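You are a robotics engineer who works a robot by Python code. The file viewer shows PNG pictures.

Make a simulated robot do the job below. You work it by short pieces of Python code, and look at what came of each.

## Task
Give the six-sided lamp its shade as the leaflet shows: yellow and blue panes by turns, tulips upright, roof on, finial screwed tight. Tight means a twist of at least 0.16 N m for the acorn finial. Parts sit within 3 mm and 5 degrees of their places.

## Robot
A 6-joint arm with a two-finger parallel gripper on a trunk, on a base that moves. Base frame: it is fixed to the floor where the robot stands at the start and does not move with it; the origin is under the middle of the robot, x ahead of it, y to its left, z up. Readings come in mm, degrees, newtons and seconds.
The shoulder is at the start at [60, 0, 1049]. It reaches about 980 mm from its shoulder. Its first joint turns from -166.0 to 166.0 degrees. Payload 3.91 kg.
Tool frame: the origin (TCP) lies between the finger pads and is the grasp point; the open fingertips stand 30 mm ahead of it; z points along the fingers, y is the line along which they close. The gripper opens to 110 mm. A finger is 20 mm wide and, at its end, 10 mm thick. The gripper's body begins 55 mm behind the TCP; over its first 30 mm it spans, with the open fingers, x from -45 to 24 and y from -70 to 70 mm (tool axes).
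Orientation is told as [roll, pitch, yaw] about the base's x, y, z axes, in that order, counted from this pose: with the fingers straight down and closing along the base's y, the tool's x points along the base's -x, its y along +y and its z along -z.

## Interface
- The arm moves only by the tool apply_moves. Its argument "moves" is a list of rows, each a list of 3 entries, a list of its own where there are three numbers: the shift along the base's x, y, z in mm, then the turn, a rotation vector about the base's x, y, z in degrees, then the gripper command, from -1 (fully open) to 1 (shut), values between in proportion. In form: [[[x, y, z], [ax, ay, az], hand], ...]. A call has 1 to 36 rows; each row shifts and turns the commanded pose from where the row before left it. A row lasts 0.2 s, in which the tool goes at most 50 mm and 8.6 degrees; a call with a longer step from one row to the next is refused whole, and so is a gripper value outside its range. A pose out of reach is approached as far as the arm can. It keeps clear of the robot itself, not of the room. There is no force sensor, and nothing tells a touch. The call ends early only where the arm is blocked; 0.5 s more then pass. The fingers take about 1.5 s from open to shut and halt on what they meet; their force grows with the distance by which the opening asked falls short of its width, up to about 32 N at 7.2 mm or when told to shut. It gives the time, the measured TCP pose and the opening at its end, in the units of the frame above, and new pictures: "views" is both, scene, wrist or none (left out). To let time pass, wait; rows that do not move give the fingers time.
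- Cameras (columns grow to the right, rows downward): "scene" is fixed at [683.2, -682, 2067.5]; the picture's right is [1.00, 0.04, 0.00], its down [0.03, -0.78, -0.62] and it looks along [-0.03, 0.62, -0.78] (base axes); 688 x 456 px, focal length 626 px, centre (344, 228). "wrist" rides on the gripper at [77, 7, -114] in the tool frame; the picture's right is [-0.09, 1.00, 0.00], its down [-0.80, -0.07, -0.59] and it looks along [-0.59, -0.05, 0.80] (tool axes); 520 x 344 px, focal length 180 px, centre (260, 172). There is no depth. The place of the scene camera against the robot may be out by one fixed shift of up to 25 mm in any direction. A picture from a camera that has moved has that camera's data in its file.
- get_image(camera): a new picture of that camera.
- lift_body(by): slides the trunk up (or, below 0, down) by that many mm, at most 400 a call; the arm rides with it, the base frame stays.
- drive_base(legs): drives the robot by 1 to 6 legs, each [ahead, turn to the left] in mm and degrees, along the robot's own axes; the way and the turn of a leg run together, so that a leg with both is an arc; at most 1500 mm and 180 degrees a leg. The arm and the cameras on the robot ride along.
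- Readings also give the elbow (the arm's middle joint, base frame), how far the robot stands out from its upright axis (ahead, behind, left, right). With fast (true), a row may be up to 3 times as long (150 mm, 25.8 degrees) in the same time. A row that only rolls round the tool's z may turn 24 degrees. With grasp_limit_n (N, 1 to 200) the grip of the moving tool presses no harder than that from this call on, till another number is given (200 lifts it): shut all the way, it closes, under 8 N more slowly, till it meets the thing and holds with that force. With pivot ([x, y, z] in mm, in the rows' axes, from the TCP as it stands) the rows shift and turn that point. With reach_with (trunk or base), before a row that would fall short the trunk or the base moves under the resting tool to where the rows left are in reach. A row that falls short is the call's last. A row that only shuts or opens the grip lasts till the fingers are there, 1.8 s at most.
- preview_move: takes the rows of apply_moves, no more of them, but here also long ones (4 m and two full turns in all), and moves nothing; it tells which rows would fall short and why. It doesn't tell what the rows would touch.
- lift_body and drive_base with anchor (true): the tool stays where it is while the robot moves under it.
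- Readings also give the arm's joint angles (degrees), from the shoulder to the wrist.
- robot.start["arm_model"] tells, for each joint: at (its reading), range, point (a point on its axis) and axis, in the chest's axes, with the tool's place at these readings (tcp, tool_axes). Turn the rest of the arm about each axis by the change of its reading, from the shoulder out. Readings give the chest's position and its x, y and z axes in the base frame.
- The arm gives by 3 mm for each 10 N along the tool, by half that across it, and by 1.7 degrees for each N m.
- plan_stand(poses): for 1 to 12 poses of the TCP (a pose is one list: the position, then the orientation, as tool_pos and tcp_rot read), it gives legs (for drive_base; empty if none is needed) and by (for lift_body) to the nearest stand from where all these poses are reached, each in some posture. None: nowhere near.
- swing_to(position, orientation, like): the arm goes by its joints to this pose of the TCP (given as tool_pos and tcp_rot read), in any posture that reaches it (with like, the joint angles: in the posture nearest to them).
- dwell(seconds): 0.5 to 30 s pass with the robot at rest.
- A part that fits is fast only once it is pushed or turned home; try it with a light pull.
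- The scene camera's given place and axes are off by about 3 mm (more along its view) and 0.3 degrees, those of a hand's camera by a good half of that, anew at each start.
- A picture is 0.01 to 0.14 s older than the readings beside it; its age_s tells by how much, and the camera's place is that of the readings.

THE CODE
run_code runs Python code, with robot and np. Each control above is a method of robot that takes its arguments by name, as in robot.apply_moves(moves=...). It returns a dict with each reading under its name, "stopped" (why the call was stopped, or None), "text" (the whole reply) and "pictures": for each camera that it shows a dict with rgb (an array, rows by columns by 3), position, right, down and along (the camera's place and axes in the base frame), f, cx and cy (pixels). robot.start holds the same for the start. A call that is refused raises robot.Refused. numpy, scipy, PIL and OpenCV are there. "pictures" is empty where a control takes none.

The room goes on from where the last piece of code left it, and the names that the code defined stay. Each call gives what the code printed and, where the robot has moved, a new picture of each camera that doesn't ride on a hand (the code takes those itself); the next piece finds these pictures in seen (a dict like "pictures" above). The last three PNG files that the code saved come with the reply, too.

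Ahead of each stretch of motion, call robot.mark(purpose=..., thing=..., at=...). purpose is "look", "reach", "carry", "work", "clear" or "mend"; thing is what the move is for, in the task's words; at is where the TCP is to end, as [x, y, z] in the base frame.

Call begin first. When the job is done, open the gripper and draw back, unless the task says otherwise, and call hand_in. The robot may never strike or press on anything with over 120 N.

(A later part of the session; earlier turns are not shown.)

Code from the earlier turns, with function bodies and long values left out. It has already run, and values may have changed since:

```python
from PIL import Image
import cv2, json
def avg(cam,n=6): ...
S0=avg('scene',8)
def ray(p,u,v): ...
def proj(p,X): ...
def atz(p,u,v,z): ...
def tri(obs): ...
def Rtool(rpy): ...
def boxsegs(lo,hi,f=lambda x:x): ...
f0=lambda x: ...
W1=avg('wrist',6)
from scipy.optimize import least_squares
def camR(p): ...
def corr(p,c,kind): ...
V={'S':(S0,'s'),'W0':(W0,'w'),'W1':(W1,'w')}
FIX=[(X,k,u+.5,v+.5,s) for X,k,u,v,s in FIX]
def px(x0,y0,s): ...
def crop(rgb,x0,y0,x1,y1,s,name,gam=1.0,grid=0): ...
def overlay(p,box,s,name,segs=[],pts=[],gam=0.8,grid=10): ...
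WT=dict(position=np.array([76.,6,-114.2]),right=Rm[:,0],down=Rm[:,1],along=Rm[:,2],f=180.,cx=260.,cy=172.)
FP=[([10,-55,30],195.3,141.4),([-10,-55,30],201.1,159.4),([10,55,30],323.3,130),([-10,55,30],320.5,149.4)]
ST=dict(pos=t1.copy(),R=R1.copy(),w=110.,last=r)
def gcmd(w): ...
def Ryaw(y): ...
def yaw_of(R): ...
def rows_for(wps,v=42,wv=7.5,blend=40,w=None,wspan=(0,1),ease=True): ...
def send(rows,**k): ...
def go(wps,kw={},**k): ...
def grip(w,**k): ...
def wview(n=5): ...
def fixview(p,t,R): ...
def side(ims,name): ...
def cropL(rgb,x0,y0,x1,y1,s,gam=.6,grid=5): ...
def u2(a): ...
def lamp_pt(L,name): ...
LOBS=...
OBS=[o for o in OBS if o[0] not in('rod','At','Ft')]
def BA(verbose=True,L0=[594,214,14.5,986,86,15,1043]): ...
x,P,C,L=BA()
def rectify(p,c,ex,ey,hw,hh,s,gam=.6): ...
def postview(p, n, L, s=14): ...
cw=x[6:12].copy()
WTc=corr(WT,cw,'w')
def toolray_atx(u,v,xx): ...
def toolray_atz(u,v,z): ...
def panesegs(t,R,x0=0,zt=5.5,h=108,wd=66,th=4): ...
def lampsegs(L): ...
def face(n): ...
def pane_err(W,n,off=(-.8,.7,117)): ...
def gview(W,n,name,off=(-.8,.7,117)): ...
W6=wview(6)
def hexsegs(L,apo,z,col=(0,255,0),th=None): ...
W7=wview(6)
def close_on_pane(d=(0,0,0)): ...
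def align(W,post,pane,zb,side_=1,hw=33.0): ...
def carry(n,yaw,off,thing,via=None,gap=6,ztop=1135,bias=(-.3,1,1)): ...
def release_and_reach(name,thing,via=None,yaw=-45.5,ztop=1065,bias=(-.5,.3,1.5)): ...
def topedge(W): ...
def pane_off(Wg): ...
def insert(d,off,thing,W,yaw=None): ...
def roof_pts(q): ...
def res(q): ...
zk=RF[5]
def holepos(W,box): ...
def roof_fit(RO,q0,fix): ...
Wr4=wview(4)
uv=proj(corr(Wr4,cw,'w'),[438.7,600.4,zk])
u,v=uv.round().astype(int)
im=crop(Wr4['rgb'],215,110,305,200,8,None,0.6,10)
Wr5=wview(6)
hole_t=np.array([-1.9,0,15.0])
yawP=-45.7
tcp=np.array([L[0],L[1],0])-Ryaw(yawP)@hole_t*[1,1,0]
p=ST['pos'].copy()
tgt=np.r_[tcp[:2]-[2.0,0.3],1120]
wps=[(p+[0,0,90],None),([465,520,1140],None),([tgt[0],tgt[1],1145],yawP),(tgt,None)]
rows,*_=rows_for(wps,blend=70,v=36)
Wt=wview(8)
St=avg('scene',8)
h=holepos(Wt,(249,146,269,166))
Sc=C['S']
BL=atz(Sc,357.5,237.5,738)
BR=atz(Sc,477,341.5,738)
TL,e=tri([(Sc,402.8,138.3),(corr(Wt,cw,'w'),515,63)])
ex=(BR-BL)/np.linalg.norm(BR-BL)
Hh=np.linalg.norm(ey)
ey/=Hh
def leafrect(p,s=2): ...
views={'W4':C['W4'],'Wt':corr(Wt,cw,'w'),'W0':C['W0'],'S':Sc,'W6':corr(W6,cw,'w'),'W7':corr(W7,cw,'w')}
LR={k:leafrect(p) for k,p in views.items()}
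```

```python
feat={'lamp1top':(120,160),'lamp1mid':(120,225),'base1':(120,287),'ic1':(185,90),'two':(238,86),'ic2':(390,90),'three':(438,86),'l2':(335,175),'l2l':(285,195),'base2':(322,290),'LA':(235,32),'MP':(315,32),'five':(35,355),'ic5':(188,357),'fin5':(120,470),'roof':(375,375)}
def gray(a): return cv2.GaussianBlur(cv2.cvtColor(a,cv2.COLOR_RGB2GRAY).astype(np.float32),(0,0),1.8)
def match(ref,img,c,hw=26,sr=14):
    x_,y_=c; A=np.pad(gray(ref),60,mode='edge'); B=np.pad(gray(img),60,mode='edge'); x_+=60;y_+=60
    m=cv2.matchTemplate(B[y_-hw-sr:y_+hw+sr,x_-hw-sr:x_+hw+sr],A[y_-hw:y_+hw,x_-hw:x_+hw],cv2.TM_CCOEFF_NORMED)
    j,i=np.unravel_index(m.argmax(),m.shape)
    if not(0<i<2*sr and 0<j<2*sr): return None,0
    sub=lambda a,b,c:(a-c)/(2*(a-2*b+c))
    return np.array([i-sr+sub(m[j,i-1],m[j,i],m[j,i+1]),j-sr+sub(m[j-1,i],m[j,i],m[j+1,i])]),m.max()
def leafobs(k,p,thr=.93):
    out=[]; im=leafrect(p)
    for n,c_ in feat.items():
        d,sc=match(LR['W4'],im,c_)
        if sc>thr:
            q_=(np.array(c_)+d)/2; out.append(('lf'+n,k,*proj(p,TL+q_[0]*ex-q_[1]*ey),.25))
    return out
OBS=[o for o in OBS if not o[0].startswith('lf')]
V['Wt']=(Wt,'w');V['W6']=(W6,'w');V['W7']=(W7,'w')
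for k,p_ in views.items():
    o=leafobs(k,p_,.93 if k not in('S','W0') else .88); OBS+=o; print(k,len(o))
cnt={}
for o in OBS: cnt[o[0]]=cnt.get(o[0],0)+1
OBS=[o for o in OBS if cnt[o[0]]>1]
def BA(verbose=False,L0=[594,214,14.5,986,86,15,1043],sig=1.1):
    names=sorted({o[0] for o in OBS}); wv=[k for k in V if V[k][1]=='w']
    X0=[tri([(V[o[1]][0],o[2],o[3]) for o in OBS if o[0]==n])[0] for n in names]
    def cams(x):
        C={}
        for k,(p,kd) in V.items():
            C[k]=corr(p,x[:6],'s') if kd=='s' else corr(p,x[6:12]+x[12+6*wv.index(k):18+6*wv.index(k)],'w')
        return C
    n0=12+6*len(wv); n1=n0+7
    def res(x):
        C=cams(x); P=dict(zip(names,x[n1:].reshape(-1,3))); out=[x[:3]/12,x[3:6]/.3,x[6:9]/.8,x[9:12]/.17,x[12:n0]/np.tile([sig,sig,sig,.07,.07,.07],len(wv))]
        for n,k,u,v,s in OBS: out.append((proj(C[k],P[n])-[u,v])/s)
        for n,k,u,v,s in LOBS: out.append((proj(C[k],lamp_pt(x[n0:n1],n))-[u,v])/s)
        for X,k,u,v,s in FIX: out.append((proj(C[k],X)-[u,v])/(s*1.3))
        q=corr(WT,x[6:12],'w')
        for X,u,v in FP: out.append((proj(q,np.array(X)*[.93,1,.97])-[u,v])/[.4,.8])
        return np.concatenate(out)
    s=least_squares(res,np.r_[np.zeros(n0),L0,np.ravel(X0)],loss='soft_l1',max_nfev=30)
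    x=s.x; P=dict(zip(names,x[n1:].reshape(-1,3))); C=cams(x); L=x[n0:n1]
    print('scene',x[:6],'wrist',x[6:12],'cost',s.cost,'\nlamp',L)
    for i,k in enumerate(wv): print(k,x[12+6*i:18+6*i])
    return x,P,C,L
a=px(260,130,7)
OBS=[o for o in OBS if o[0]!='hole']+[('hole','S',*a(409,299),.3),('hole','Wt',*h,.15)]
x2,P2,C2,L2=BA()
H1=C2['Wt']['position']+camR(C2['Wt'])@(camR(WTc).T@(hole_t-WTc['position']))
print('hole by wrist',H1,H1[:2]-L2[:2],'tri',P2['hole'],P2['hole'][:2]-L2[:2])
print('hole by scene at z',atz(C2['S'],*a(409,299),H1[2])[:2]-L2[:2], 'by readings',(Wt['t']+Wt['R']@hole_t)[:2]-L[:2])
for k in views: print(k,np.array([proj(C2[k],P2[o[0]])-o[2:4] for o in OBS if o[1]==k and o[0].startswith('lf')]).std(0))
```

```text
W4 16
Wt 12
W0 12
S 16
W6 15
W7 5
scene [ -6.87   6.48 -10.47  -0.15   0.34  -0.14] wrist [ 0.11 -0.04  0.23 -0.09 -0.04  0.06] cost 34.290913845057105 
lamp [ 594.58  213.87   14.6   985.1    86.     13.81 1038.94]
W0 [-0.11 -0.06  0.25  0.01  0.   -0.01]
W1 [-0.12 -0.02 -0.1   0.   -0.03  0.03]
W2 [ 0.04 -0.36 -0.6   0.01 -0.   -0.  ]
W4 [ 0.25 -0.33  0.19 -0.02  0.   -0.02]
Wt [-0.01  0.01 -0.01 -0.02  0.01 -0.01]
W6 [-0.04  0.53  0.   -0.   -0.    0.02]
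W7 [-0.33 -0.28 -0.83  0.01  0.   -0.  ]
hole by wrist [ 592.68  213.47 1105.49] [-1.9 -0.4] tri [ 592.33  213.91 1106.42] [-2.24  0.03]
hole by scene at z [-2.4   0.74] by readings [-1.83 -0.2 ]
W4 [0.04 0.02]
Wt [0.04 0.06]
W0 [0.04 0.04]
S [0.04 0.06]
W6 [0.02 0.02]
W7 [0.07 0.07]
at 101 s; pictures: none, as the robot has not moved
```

```python
cw=x2[6:12].copy(); cs=x2[:6].copy(); WTc=corr(WT,cw,'w'); L=L2; P=P2; C=C2
def locate(W,thr=.93):
    p=corr(W,cw,'w'); ob=[o for o in leafobs('x',p,thr) if o[0] in P]
    def res(d):
        q=corr(p,d,'w'); return np.r_[np.concatenate([(proj(q,P[o[0]])-o[2:4])/.12 for o in ob]+[np.zeros(0)]),d[:3]/1.3,d[3:]/.07]
    s=least_squares(res,np.zeros(6),loss='soft_l1'); q=corr(p,s.x,'w')
    R=camR(q)@camR(WTc).T; t=q['position']-R@WTc['position']; print('n',len(ob),'corr',s.x,'cost',round(s.cost,1))
    return t,R
r=go([(ST['pos']+[1.6,.2,-12],None),(ST['pos']+[1.6,.2,-36],None)],v=10,blend=3)
Wt=wview(8); St=avg('scene',8); t_,R_=locate(Wt); Hh_=t_+R_@hole_t
print('hole',Hh_,Hh_[:2]-L[:2],'read',(Wt['t']+Wt['R']@hole_t)[:2]-L[:2],holepos(Wt,(249,146,269,166)),'tilt',np.degrees(R_[:2,2]))
hs=holepos(St,(314,178,325,189)); print(hs,atz(C['S'],*hs,Hh_[2])[:2]-L[:2])
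overlay(corr(St,cs,'s'),(260,130,385,300),7,'b.png',[],[[L[0],L[1],Hh_[2]]],gam=.7)
```

```text
t 102.8 pos [595.4, 214.7, 1083.1] rot [0.2, 0.2, -45.8] w 33.5 j [12.4, 1.1, 0.0, 120.0, 0.1, 58.8, 67.4] stopped None
  err [ 2.69 -0.33 -0.9 ] [ 0.28 -0.   -0.1 ]
n 13 corr [-0.87 -0.39 -0.26 -0.03 -0.   -0.04] cost 1.5
hole [ 595.75  214.52 1067.4 ] [1.17 0.64] read [2.1 0.9] (np.float64(259.0645364873077), np.float64(155.71471646954328)) tilt [0.05 0.13]
(np.float64(321.02065923862574), np.float64(183.65494428969356)) [1.85 4.9 ]
at 103 s; pictures: scene, b.png
```

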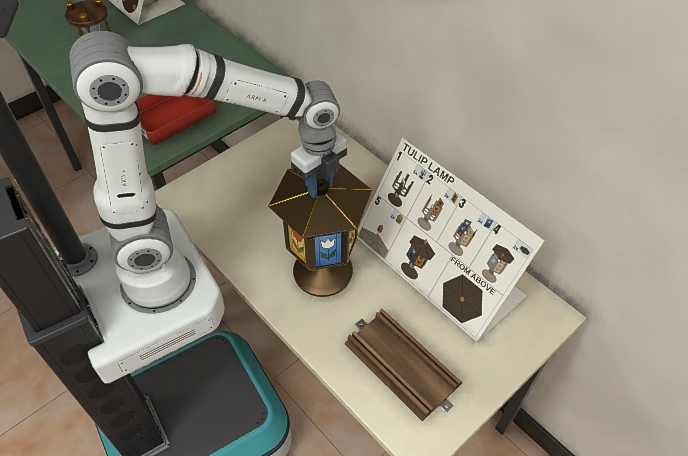

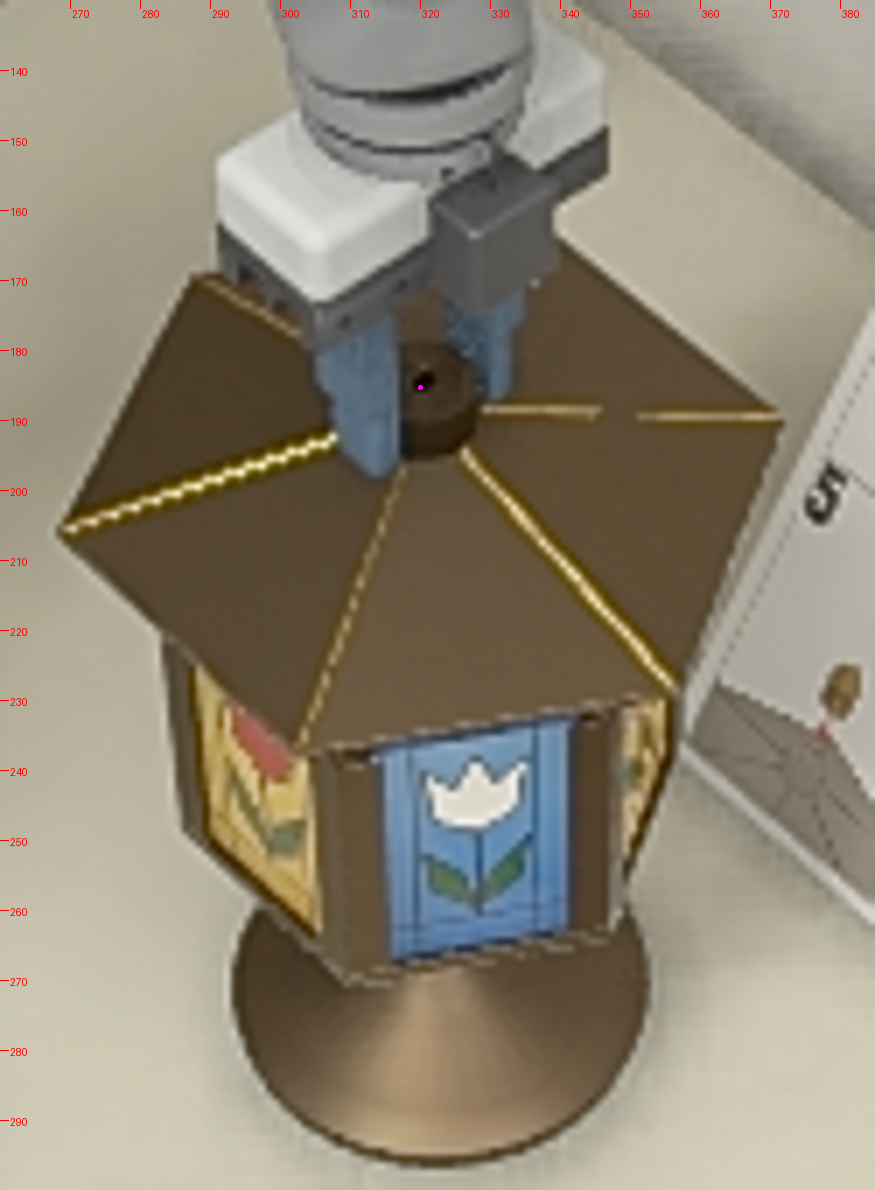

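```python
def roofstate():
    W=wview(6); t_,R_=locate(W,.9); Hh_=t_+R_@hole_t
    print('hole',Hh_,Hh_[:2]-L[:2],'z lag',t_[2]-ST['pos'][2],'read',W['t']-ST['pos'],holepos(W,(249,146,269,166)),'tilt',np.degrees(R_[:2,2])); return W,t_,R_
print('z lag before',t_[2]-ST['pos'][2])
r=go([(ST['pos']+[-1.1,-.8,-3],None),(ST['pos']+[-1.1,-.8,-15],None)],v=4,blend=1)
Wt,t_,R_=roofstate()
crop(Wt['rgb'],215,110,305,200,8,'a.png',0.6,10)
```

```text
z lag before -1.59333173955838
t 104.3 pos [593.8, 216.8, 1067.4] rot [0.2, 0.1, -45.8] w 33.5 j [12.2, 2.0, 0.0, 121.7, 0.1, 56.2, 67.6] stopped None
  err [ 2.19  2.57 -1.6 ] [ 0.21 -0.07 -0.1 ]
n 15 corr [-1.29  0.27  0.28 -0.04 -0.   -0.05] cost 4.5
hole [ 593.76  215.2  1052.38] [-0.81  1.32] z lag -1.6178095050638603 read [ 1.53  3.47 -1.6 ] (np.float64(259.05791235400244), np.float64(155.71562529674296)) tilt [0.05 0.09]
at 104 s; pictures: scene, a.png
```

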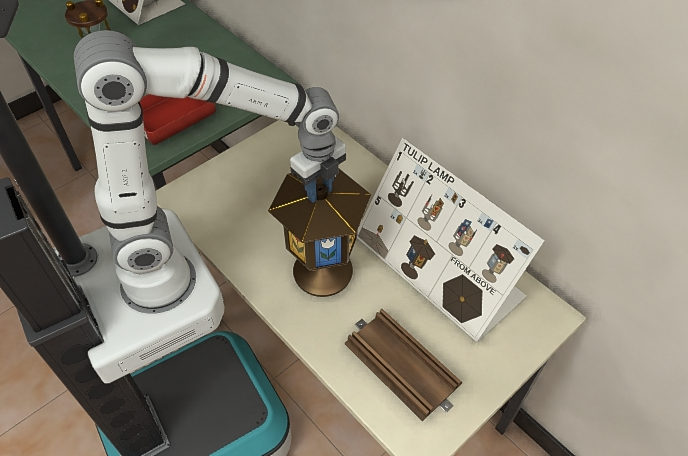

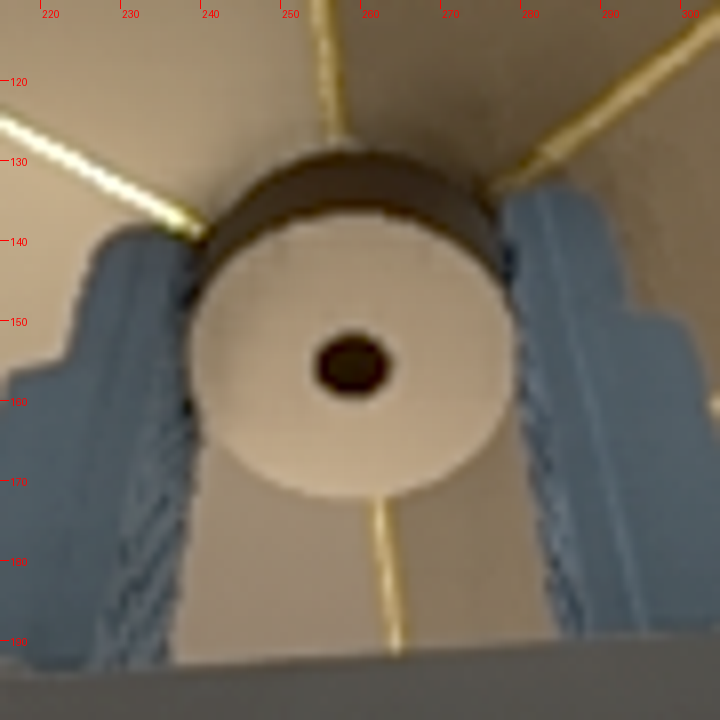

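```python
r=go([(ST['pos']+[.5,-.9,-2],None),(ST['pos']+[.5,-.9,-12],None)],v=4,blend=1)
Wt,t_,R_=roofstate()
crop(Wt['rgb'],215,110,305,200,8,'a.png',0.6,10)
```

```text
t 105.6 pos [592.9, 215.0, 1055.8] rot [0.2, 0.1, -45.8] w 33.5 j [12.5, 2.8, 0.0, 122.6, 0.1, 54.4, 67.2] stopped None
  err [ 0.79  1.67 -1.2 ] [ 0.21 -0.07 -0.1 ]
n 15 corr [-0.39  0.88  0.64 -0.06 -0.01 -0.01] cost 2.2
hole [ 595.05  213.48 1041.42] [ 0.47 -0.39] z lag -0.5767760235071364 read [ 1.16  2.67 -0.66] (np.float64(258.65924801888383), np.float64(156.73933569381217)) tilt [0.05 0.09]
at 106 s; pictures: scene, a.png
```

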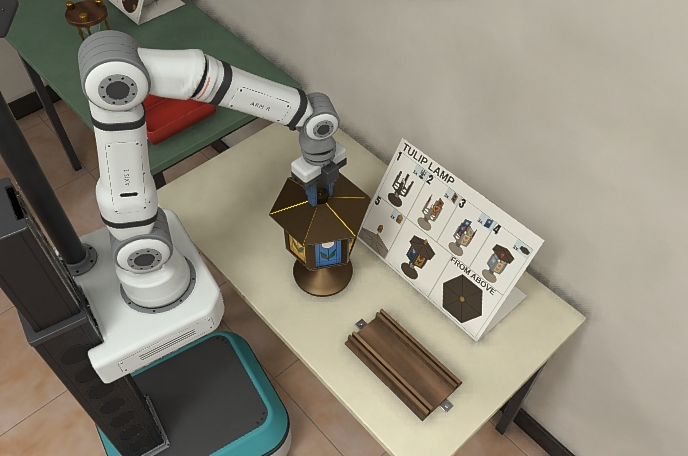

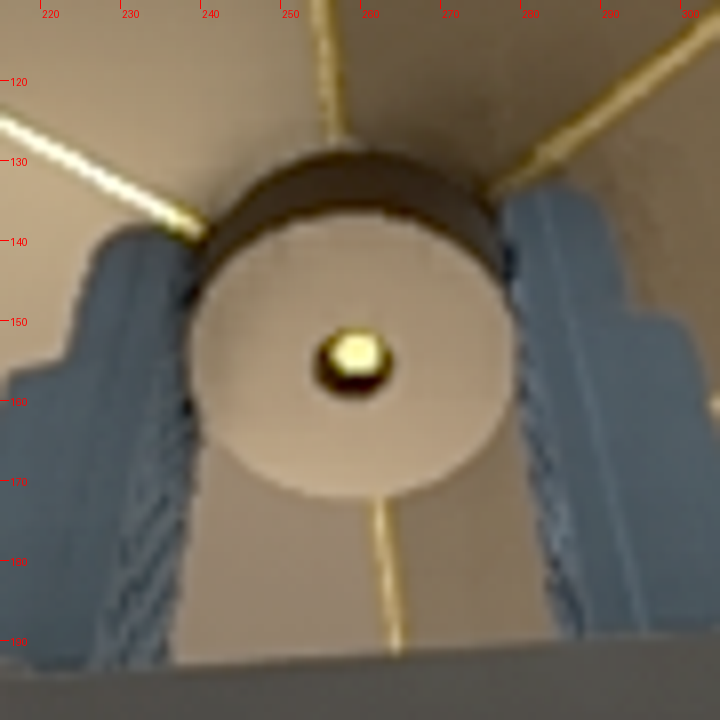

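```python
r=go([(ST['pos']+[0,0,-10],None)],v=4)
Wt,t_,R_=roofstate(); ims=[crop(Wt['rgb'],225,120,295,190,7,None,0.6,10)]
for i in range(3):
    if t_[2]-ST['pos'][2]>1.3: break
    r=go([(ST['pos']+[0,0,-4],None)],v=4,ease=False)
    Wt,t_,R_=roofstate(); ims.append(crop(Wt['rgb'],225,120,295,190,7,None,0.6,10))
side(ims[-3:],'a.png')
St=avg('scene',6); crop(St['rgb'],260,130,385,300,7,'b.png',0.7,10)
```

```text
t 106.7 pos [594.0, 214.7, 1046.0] rot [0.3, 0.3, -45.7] w 33.5 j [12.7, 3.6, 0.0, 123.6, 0.5, 52.6, 66.7] stopped None
  err [ 1.89  1.37 -1.  ] [ 0.42 -0.01 -0.  ]
n 15 corr [-0.76 -0.24  0.44  0.01  0.    0.01] cost 1.3
hole [ 595.05  213.79 1030.72] [ 0.47 -0.09] z lag -1.2678379218421014 read [ 2.16  2.21 -0.76] (np.float64(259.8213563029806), np.float64(153.1431501230517)) tilt [0.   0.43]
t 107.3 pos [592.6, 217.1, 1045.8] rot [0.1, -0.1, -45.6] w 33.5 j [12.5, 3.8, 0.0, 123.6, 0.0, 52.5, 67.2] stopped None
  err [0.49 3.77 2.8 ] [-0.   -0.14  0.1 ]
n 15 corr [-1.01  0.6   0.77  0.01 -0.01  0.01] cost 2.1
hole [ 594.75  214.29 1029.91] [0.18 0.41] z lag 1.9101374936406046 read [1.49 3.69 2.18] (np.float64(259.947350207633), np.float64(153.06876606683804)) tilt [ 0.14 -0.02]
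at 107 s; pictures: scene, a.png, b.png
```

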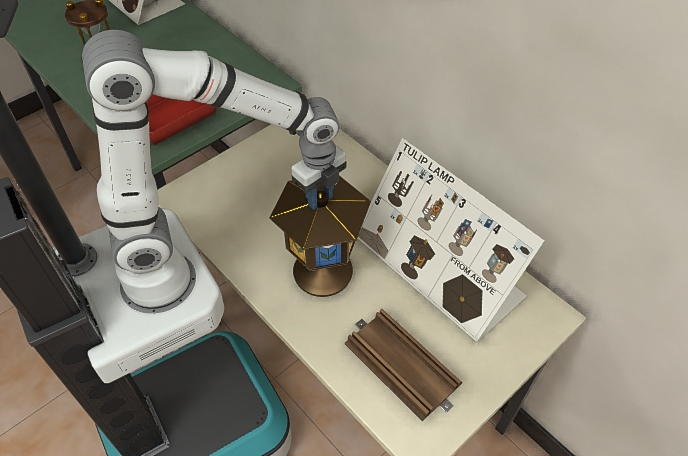

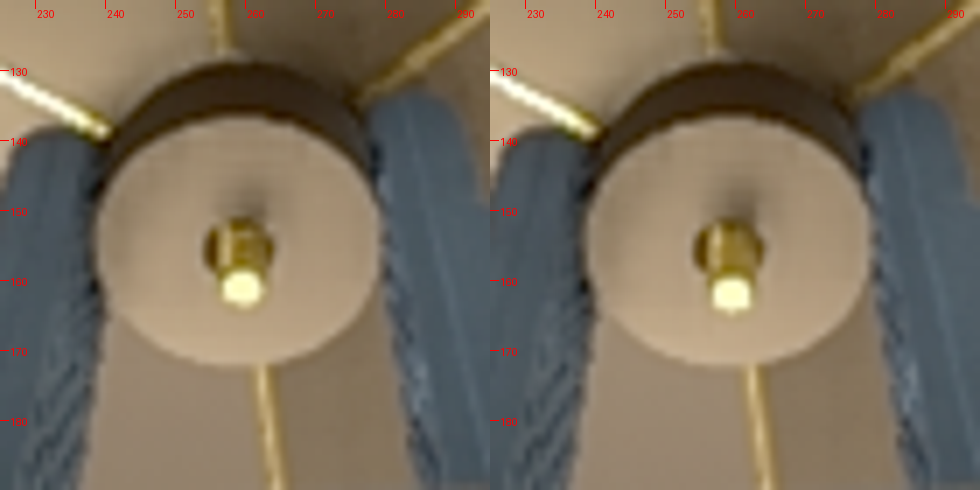

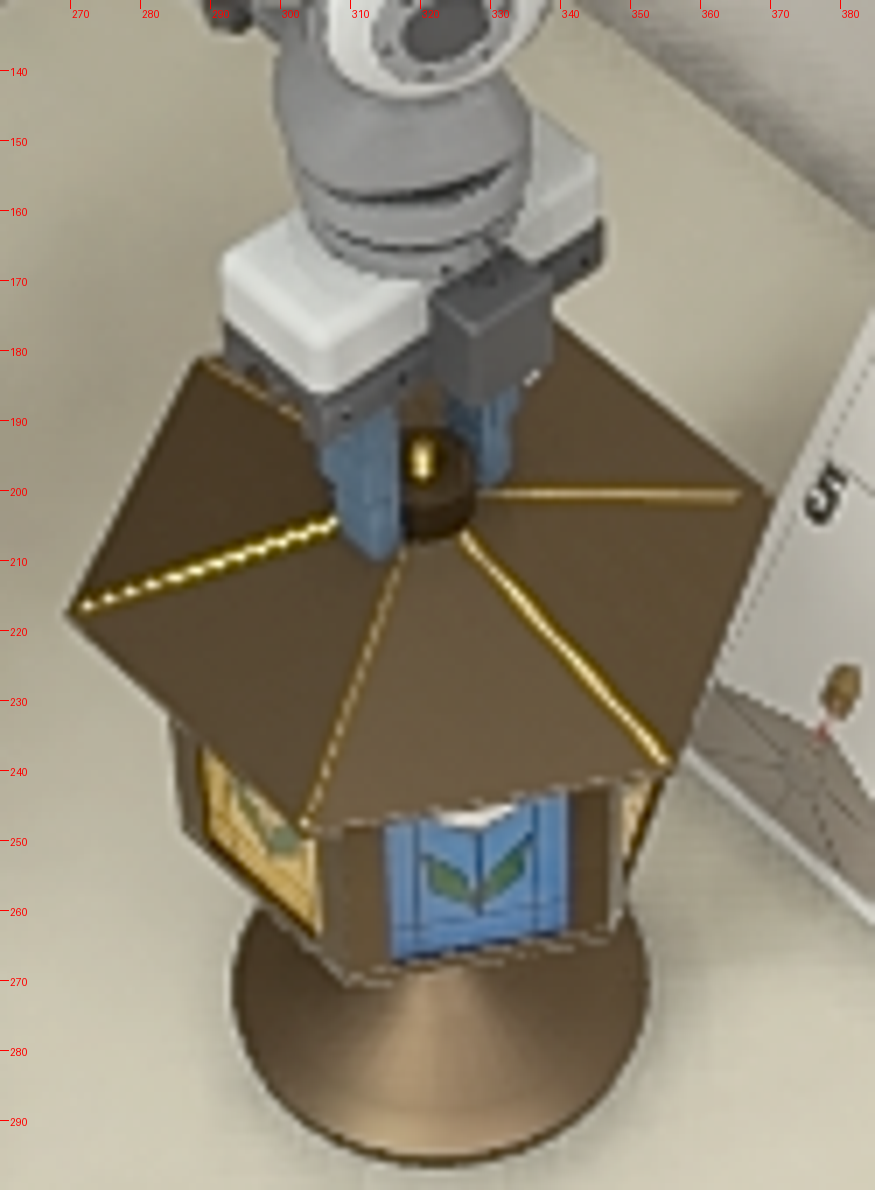

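```python
ZK=1030.0
p=ST['pos'].copy()
robot.mark(purpose='clear',thing='roof',at=[p[0],p[1],1095])
ST['w']=52; ST['pos']=p+[0,0,2]; send([[[0,0,2],[0,0,0],gcmd(52)],[[0,0,0],[0,0,0],gcmd(52)]])
Wk=wview(6)
robot.mark(purpose='reach',thing='finial',at=[535,468,770])
wps=[([p[0],p[1],1105],None),([545,440,1085],25),([533.5,466.5,900],70),([533.5,466.5,835],74.6)]
rows,*_=rows_for(wps,blend=40,wv=8); print(len(rows),robot.preview_move(moves=rows)['text'])
r=go(wps,blend=40,wv=8)
Wf=wview(8); Sf=avg('scene',6); print(Wf['t'],Wf['dt'])
side([crop(Wk['rgb'],215,110,305,200,7,None,0.6,10),crop(Wf['rgb'],215,90,305,180,7,None,0.7,10)],'a.png')
crop(Sf['rgb'],255,130,385,300,7,'b.png',0.7,10)
```

```text
t 107.9 pos [592.8, 212.6, 1046.0] rot [0.1, 0.0, -45.9] w 51.7 j [12.7, 3.8, 0.0, 123.8, 0.0, 52.4, 67.2] stopped None
19 every row is in reach
t 112.4 pos [533.1, 467.4, 833.7] rot [0.1, 0.0, 74.5] w 51.7 j [-19.2, 37.8, 0.0, 112.6, 0.1, 29.7, -21.3] stopped None
  err [-0.4  0.9 -1.3] [ 0.03  0.1  -0.1 ]
[532.29 466.38 832.93] [0.81 1.02 0.77]
at 112 s; pictures: scene, a.png, b.png
```

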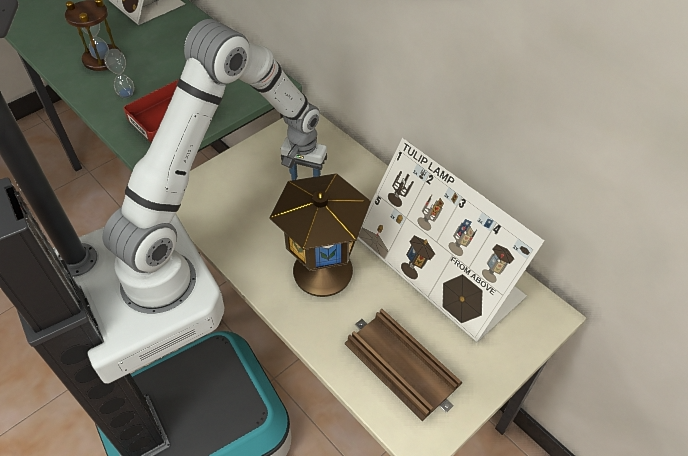

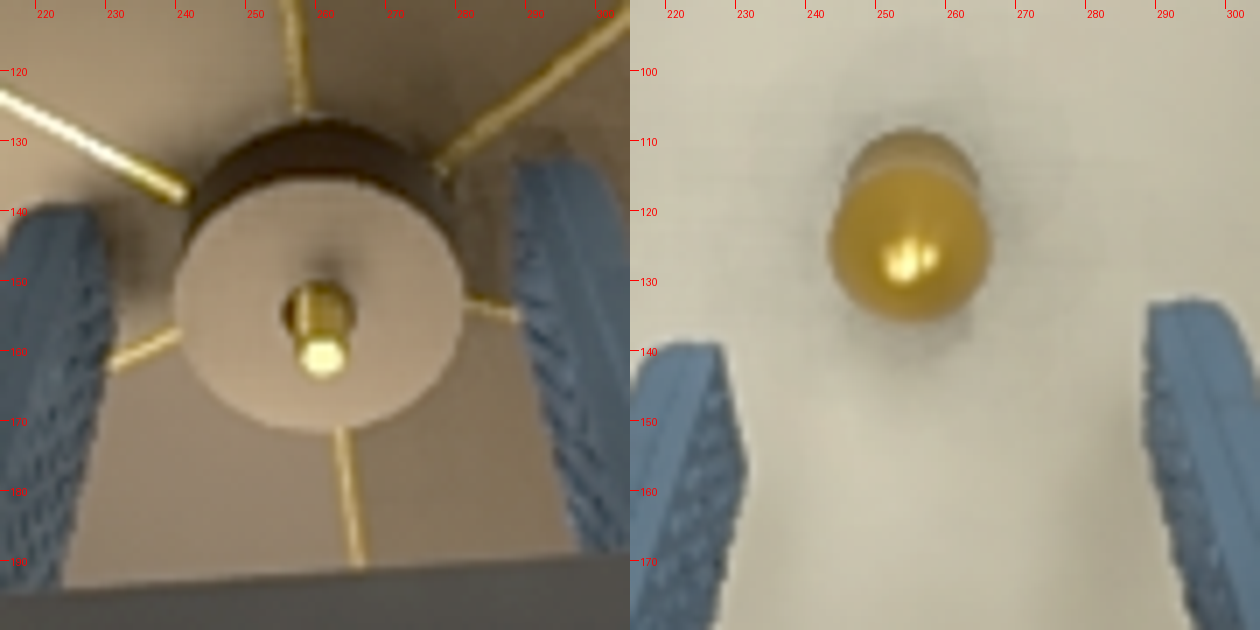

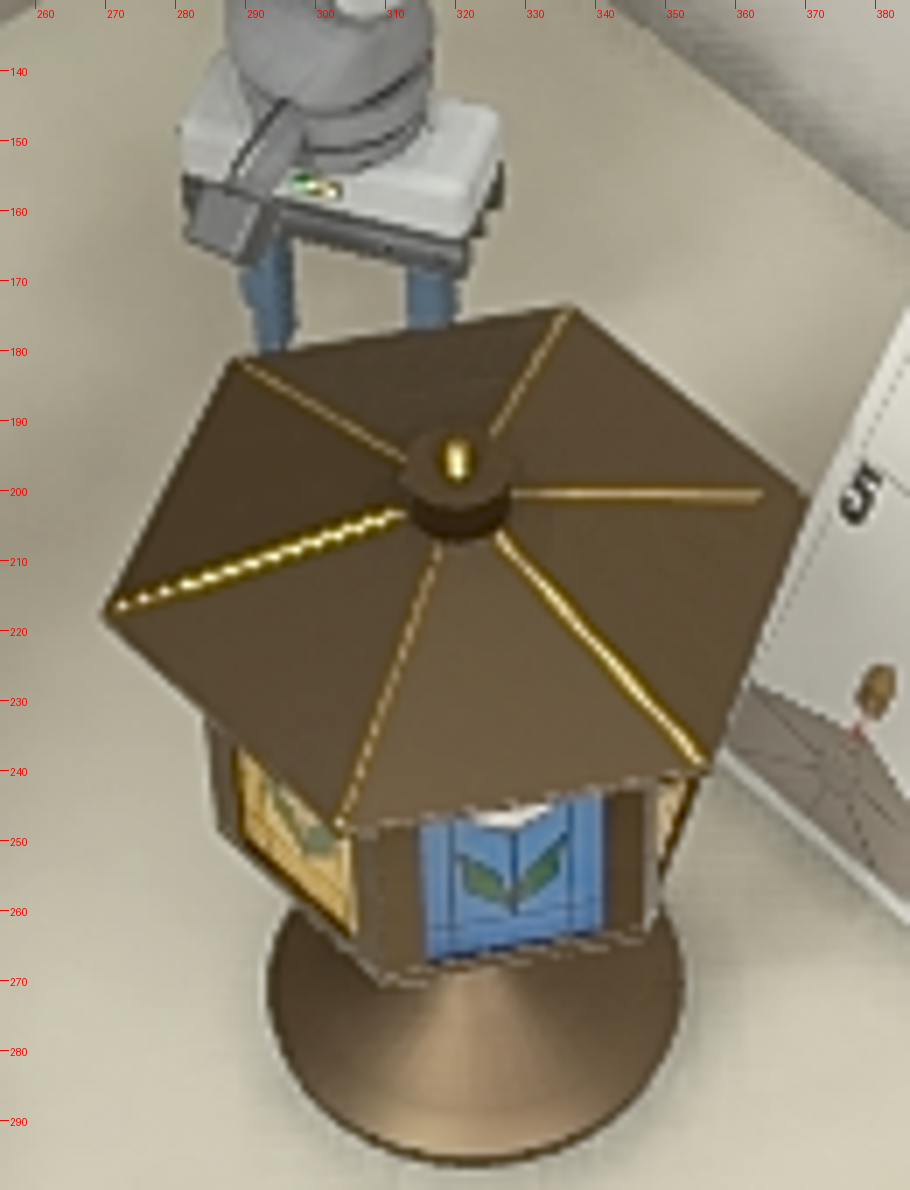

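```python
Wc=corr(Wf,cw,'w')
X,e=tri([(Wc,255.2,124.8),(C['S'],307.5,194.3),(C['W1'],412.5,103.3)]); print(X,e)
side([cropL(S0['rgb'],297,182,318,206,22,.8),cropL(W1['rgb'],398,92,424,114,20,.8),cropL(W7['rgb'],430,60,470,100,12,.9),cropL(Wf['rgb'],238,102,272,142,13,.9)],'a.png')
Image.fromarray(leafrect(corr(W7,cw,'w'),8)[1280:2150,300:900]).save('b.png')
for z in (733,735,737):
    B=atz(Wc,255.3,108.3,z); print(z,B,np.linalg.norm(B[:2]-X[:2]))
print('r',11.5/180*((X-Wc['position'])@Wc['along']))
```

```text
[536.13 466.47 749.06] [array([ 0.8, -1.1]), array([ 0.2, -0.3]), array([-0.4,  0.3])]
733 [532.58 454.58 733.  ] 12.400432549139826
735 [532.32 454.03 735.  ] 13.007785489734838
737 [532.05 453.47 737.  ] 13.615726378031457
r 13.083750030576773
at 112 s; pictures: a.png, b.png
```

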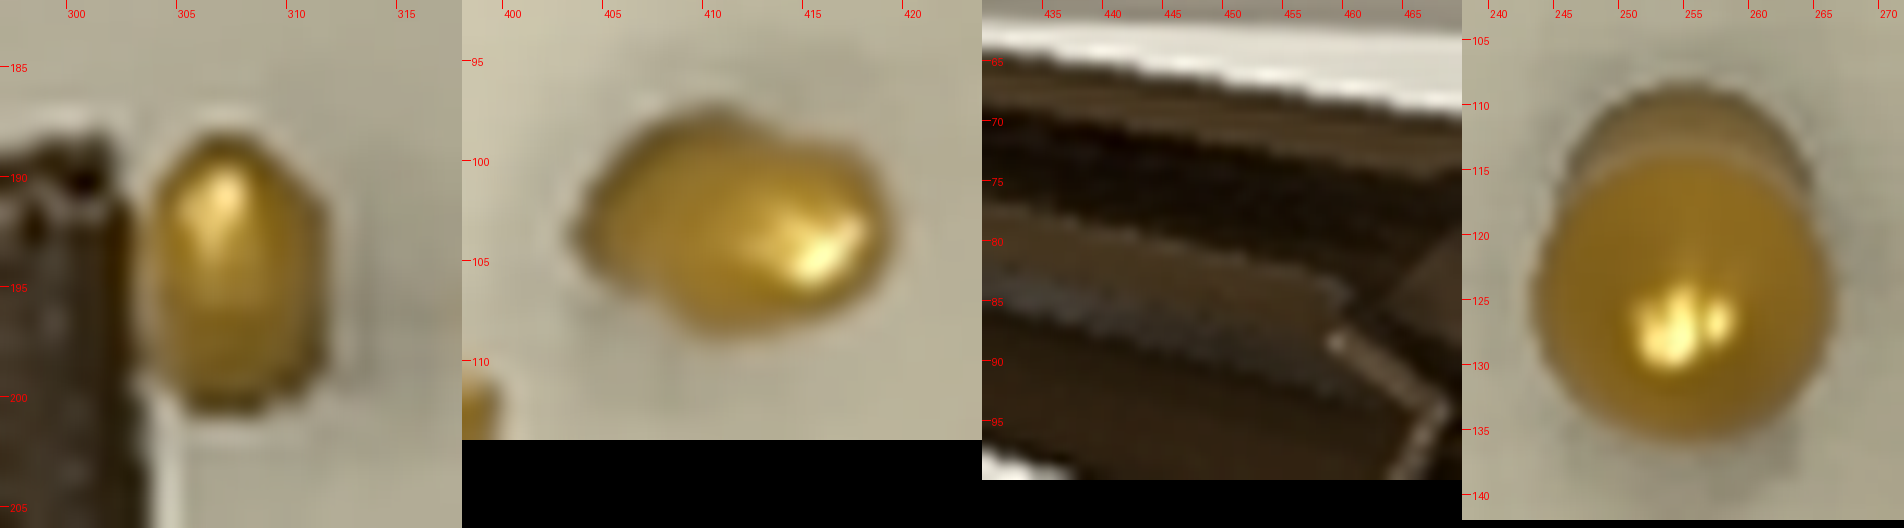

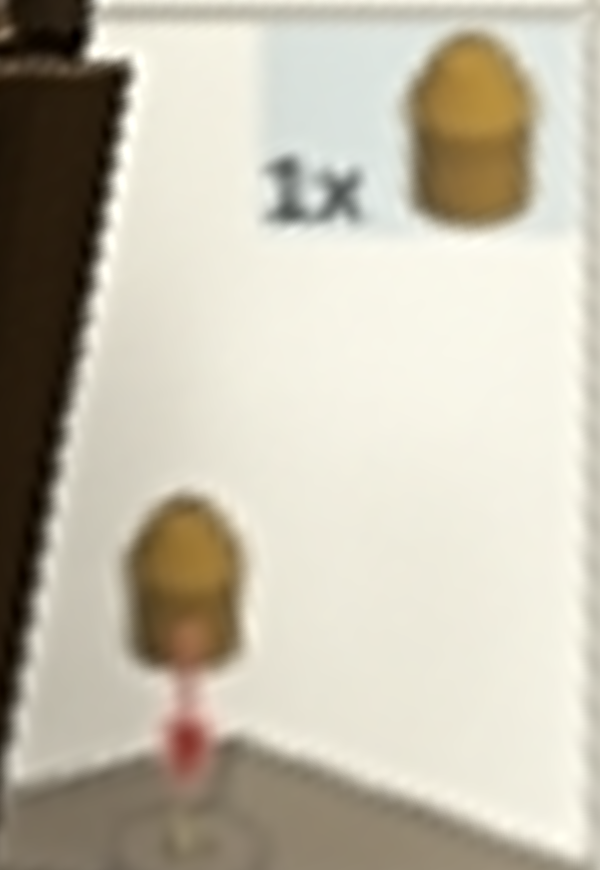

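```python
Fz=753.0; F0=atz(Wc,255.2,124.8,Fz); print(F0)
d=np.r_[535.7-Wf['t'][0],465.3-Wf['t'][1],0]-[1.0,0.3,0]; print(d)
r=go([(ST['pos']+d+[0,0,-20],None),(ST['pos']+d+[0,0,-63.5],None)],v=20,w=42,blend=6)
Wf2=wview(8); print(Wf2['t'])
def finsegs(c,z0=735,r0=12,r1=13,h1=18,f=lambda x:x):
    out=[]
    for z,rr in ((z0,r0),(z0+h1,r1)):
        Q=[f(np.array([c[0],c[1],z])+rr*u2(a)) for a in range(0,361,15)]; out+=list(zip(Q[:-1],Q[1:]))
    return out
side([cropL(Wf2['rgb'],225,115,295,185,10,.8),overlay(corr(Wf2,cw,'w'),(225,115,295,185),10,None,finsegs([535.7,465.3]),grid=5)],'a.png')
```

```text
[536.76 465.92 753.  ]
[ 2.41 -1.38  0.  ]
t 113.7 pos [537.2, 465.3, 772.4] rot [0.1, 0.1, 74.6] w 42.0 j [-18.6, 45.5, 0.0, 111.2, 0.2, 23.5, -22.0] stopped None
  err [1.29 0.18 0.9 ] [-0.07  0.12 -0.  ]
[537.05 465.05 771.63]
at 114 s; pictures: scene, a.png
```

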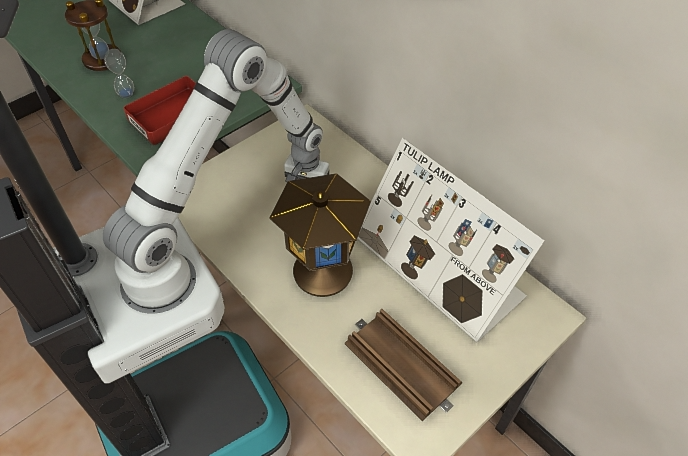

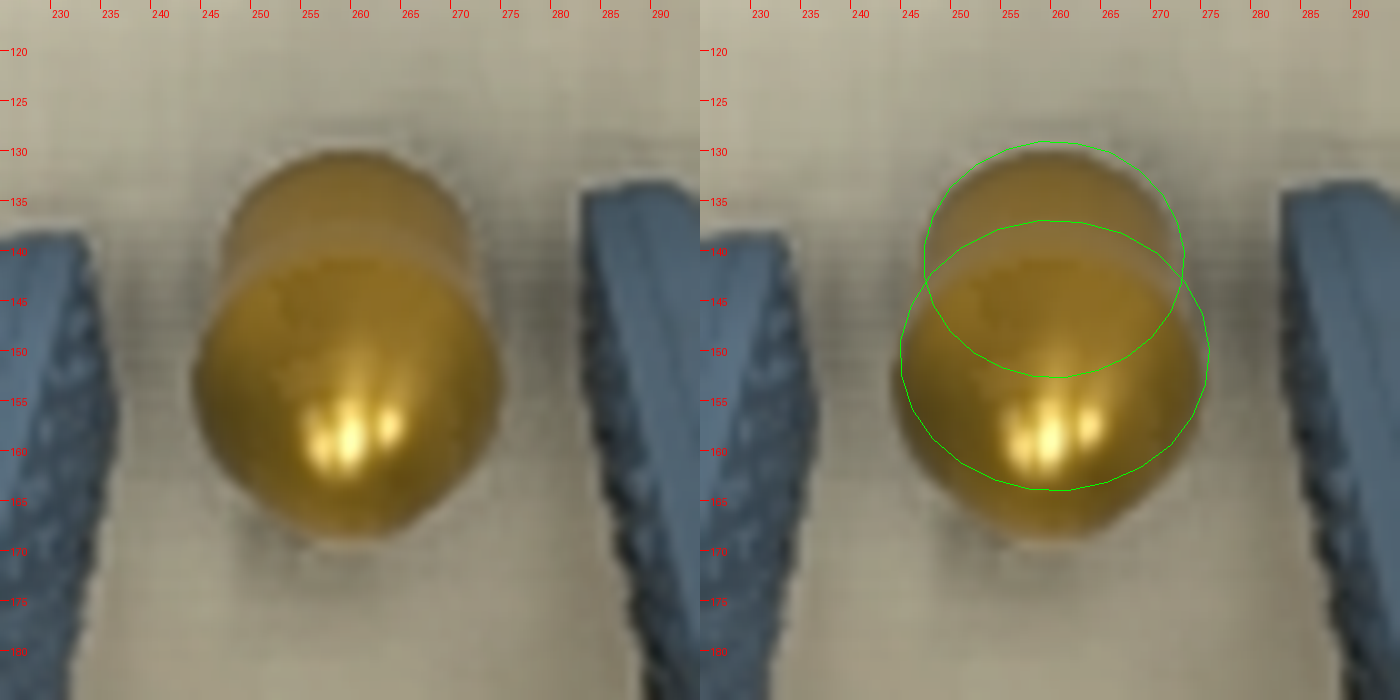

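```python
zb=Wf2['t'][2]-735
E=toolray_atz(259.4,129.9,zb); Lf=toolray_atz(247.1,141,zb); Rt=toolray_atz(272.2,141,zb); rb=np.linalg.norm(Lf-Rt)/2
print(E,Lf,Rt,rb); cx_=E[0]-rb; cy_=(Lf[1]+Rt[1])/2; print(cx_,cy_)
d=Wf2['R']@np.array([cx_,cy_,0]); d[2]=-1; print(d)
ST['pos']=ST['pos']+d; ST['w']=0
r=send([[d.tolist(),[0,0,0],gcmd(34)],[[0,0,0],[0,0,0],1.0]],grasp_limit_n=14)
Wf3=wview(8); print(Wf3['t'])
cropL(Wf3['rgb'],225,115,295,185,12,.8).save('a.png')
```

```text
[11.38  1.44 36.63] [  1.63 -10.83  36.63] [-0.48 12.16 36.63] 11.544496742898893
-0.16270383263175603 0.6642900031986354
[-0.6   0.33 -1.  ]
t 115.0 pos [536.8, 467.0, 770.9] rot [0.1, 0.1, 74.6] w 24.7 j [-18.7, 45.7, 0.0, 111.2, 0.1, 23.4, -21.9] stopped None
[535.76 465.58 770.9 ]
at 115 s; pictures: scene, a.png
```

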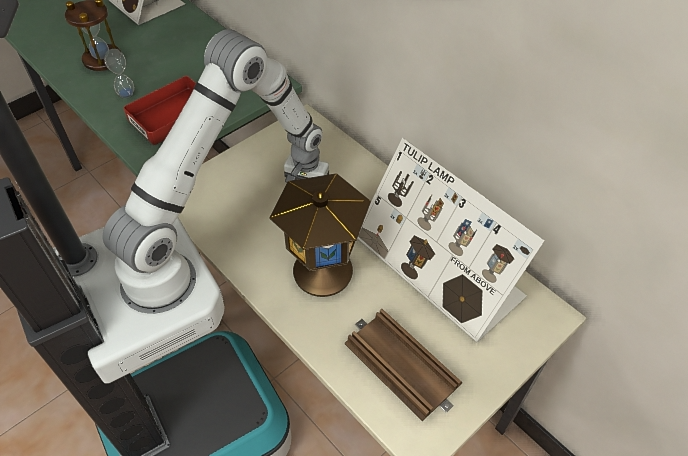

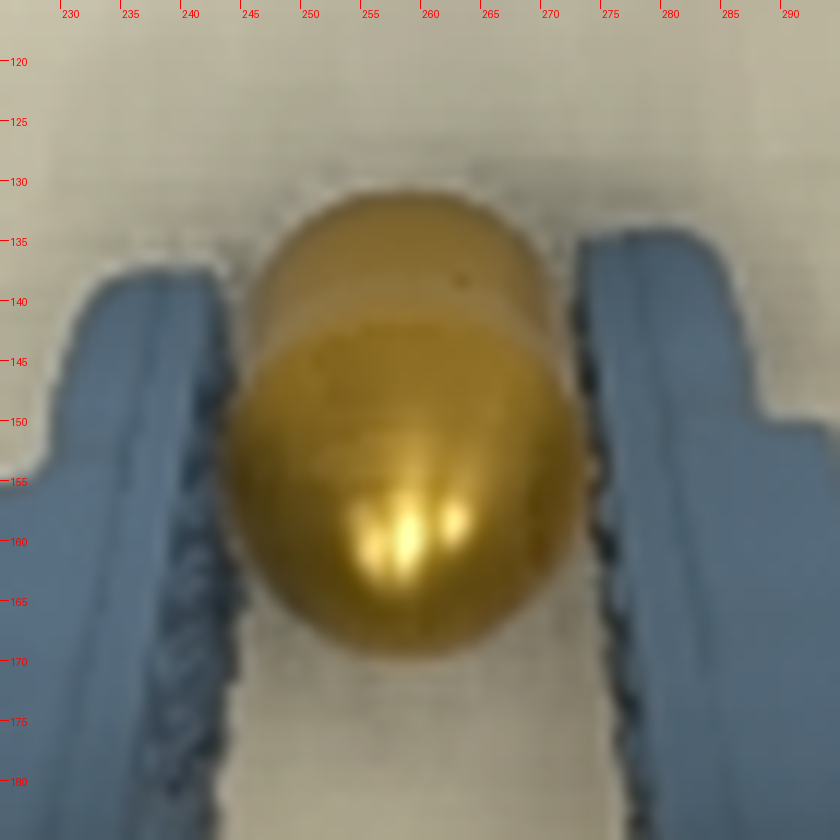

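```python
fin_t=np.array([toolray_atz(258.8,130.7,35.7)[0]-11.55,0,35.7]); print(fin_t)
robot.mark(purpose='carry',thing='finial',at=[L[0],L[1],1074])
p=ST['pos'].copy(); tgt=np.array([L[0]-1.5,L[1]-1.0,1112])
wps=[([p[0],p[1],940],None),([545,425,1125],120),([tgt[0],tgt[1],1135],180),(tgt,184.6)]
rows,*_=rows_for(wps,blend=50,wv=8); print(len(rows),robot.preview_move(moves=rows)['text'])
r=go(wps,blend=50,wv=8)
Wn=wview(8); Sn=avg('scene',6); print(Wn['t'],Wn['dt'])
Xs=roof_pts([L[0],L[1],L[2],115.1,986.4,1030])
overlay(corr(Wn,cw,'w'),(0,0,520,344),2.5,'a.png',[],list(Xs)+[[L[0],L[1],1039]],grid=20)
overlay(corr(Wn,cw,'w'),(220,90,300,180),11,'b.png',finsegs(L,1030,17,3,9),grid=5,gam=.7)
crop(Sn['rgb'],270,140,375,250,8,'c.png',0.7,10)
```

```text
[-0.46  0.   35.7 ]
19 every row is in reach
t 119.3 pos [592.1, 215.1, 1109.5] rot [0.3, 0.0, -175.5] w 24.8 j [12.2, -0.7, 0.0, 117.6, -0.4, 63.2, -162.5] stopped None
  err [-0.98  2.23 -2.5 ] [-0.3  -0.02 -0.1 ]
[ 592.99  214.24 1109.47] [-0.89  0.86  0.03]
at 119 s; pictures: scene, a.png, b.png, c.png
```

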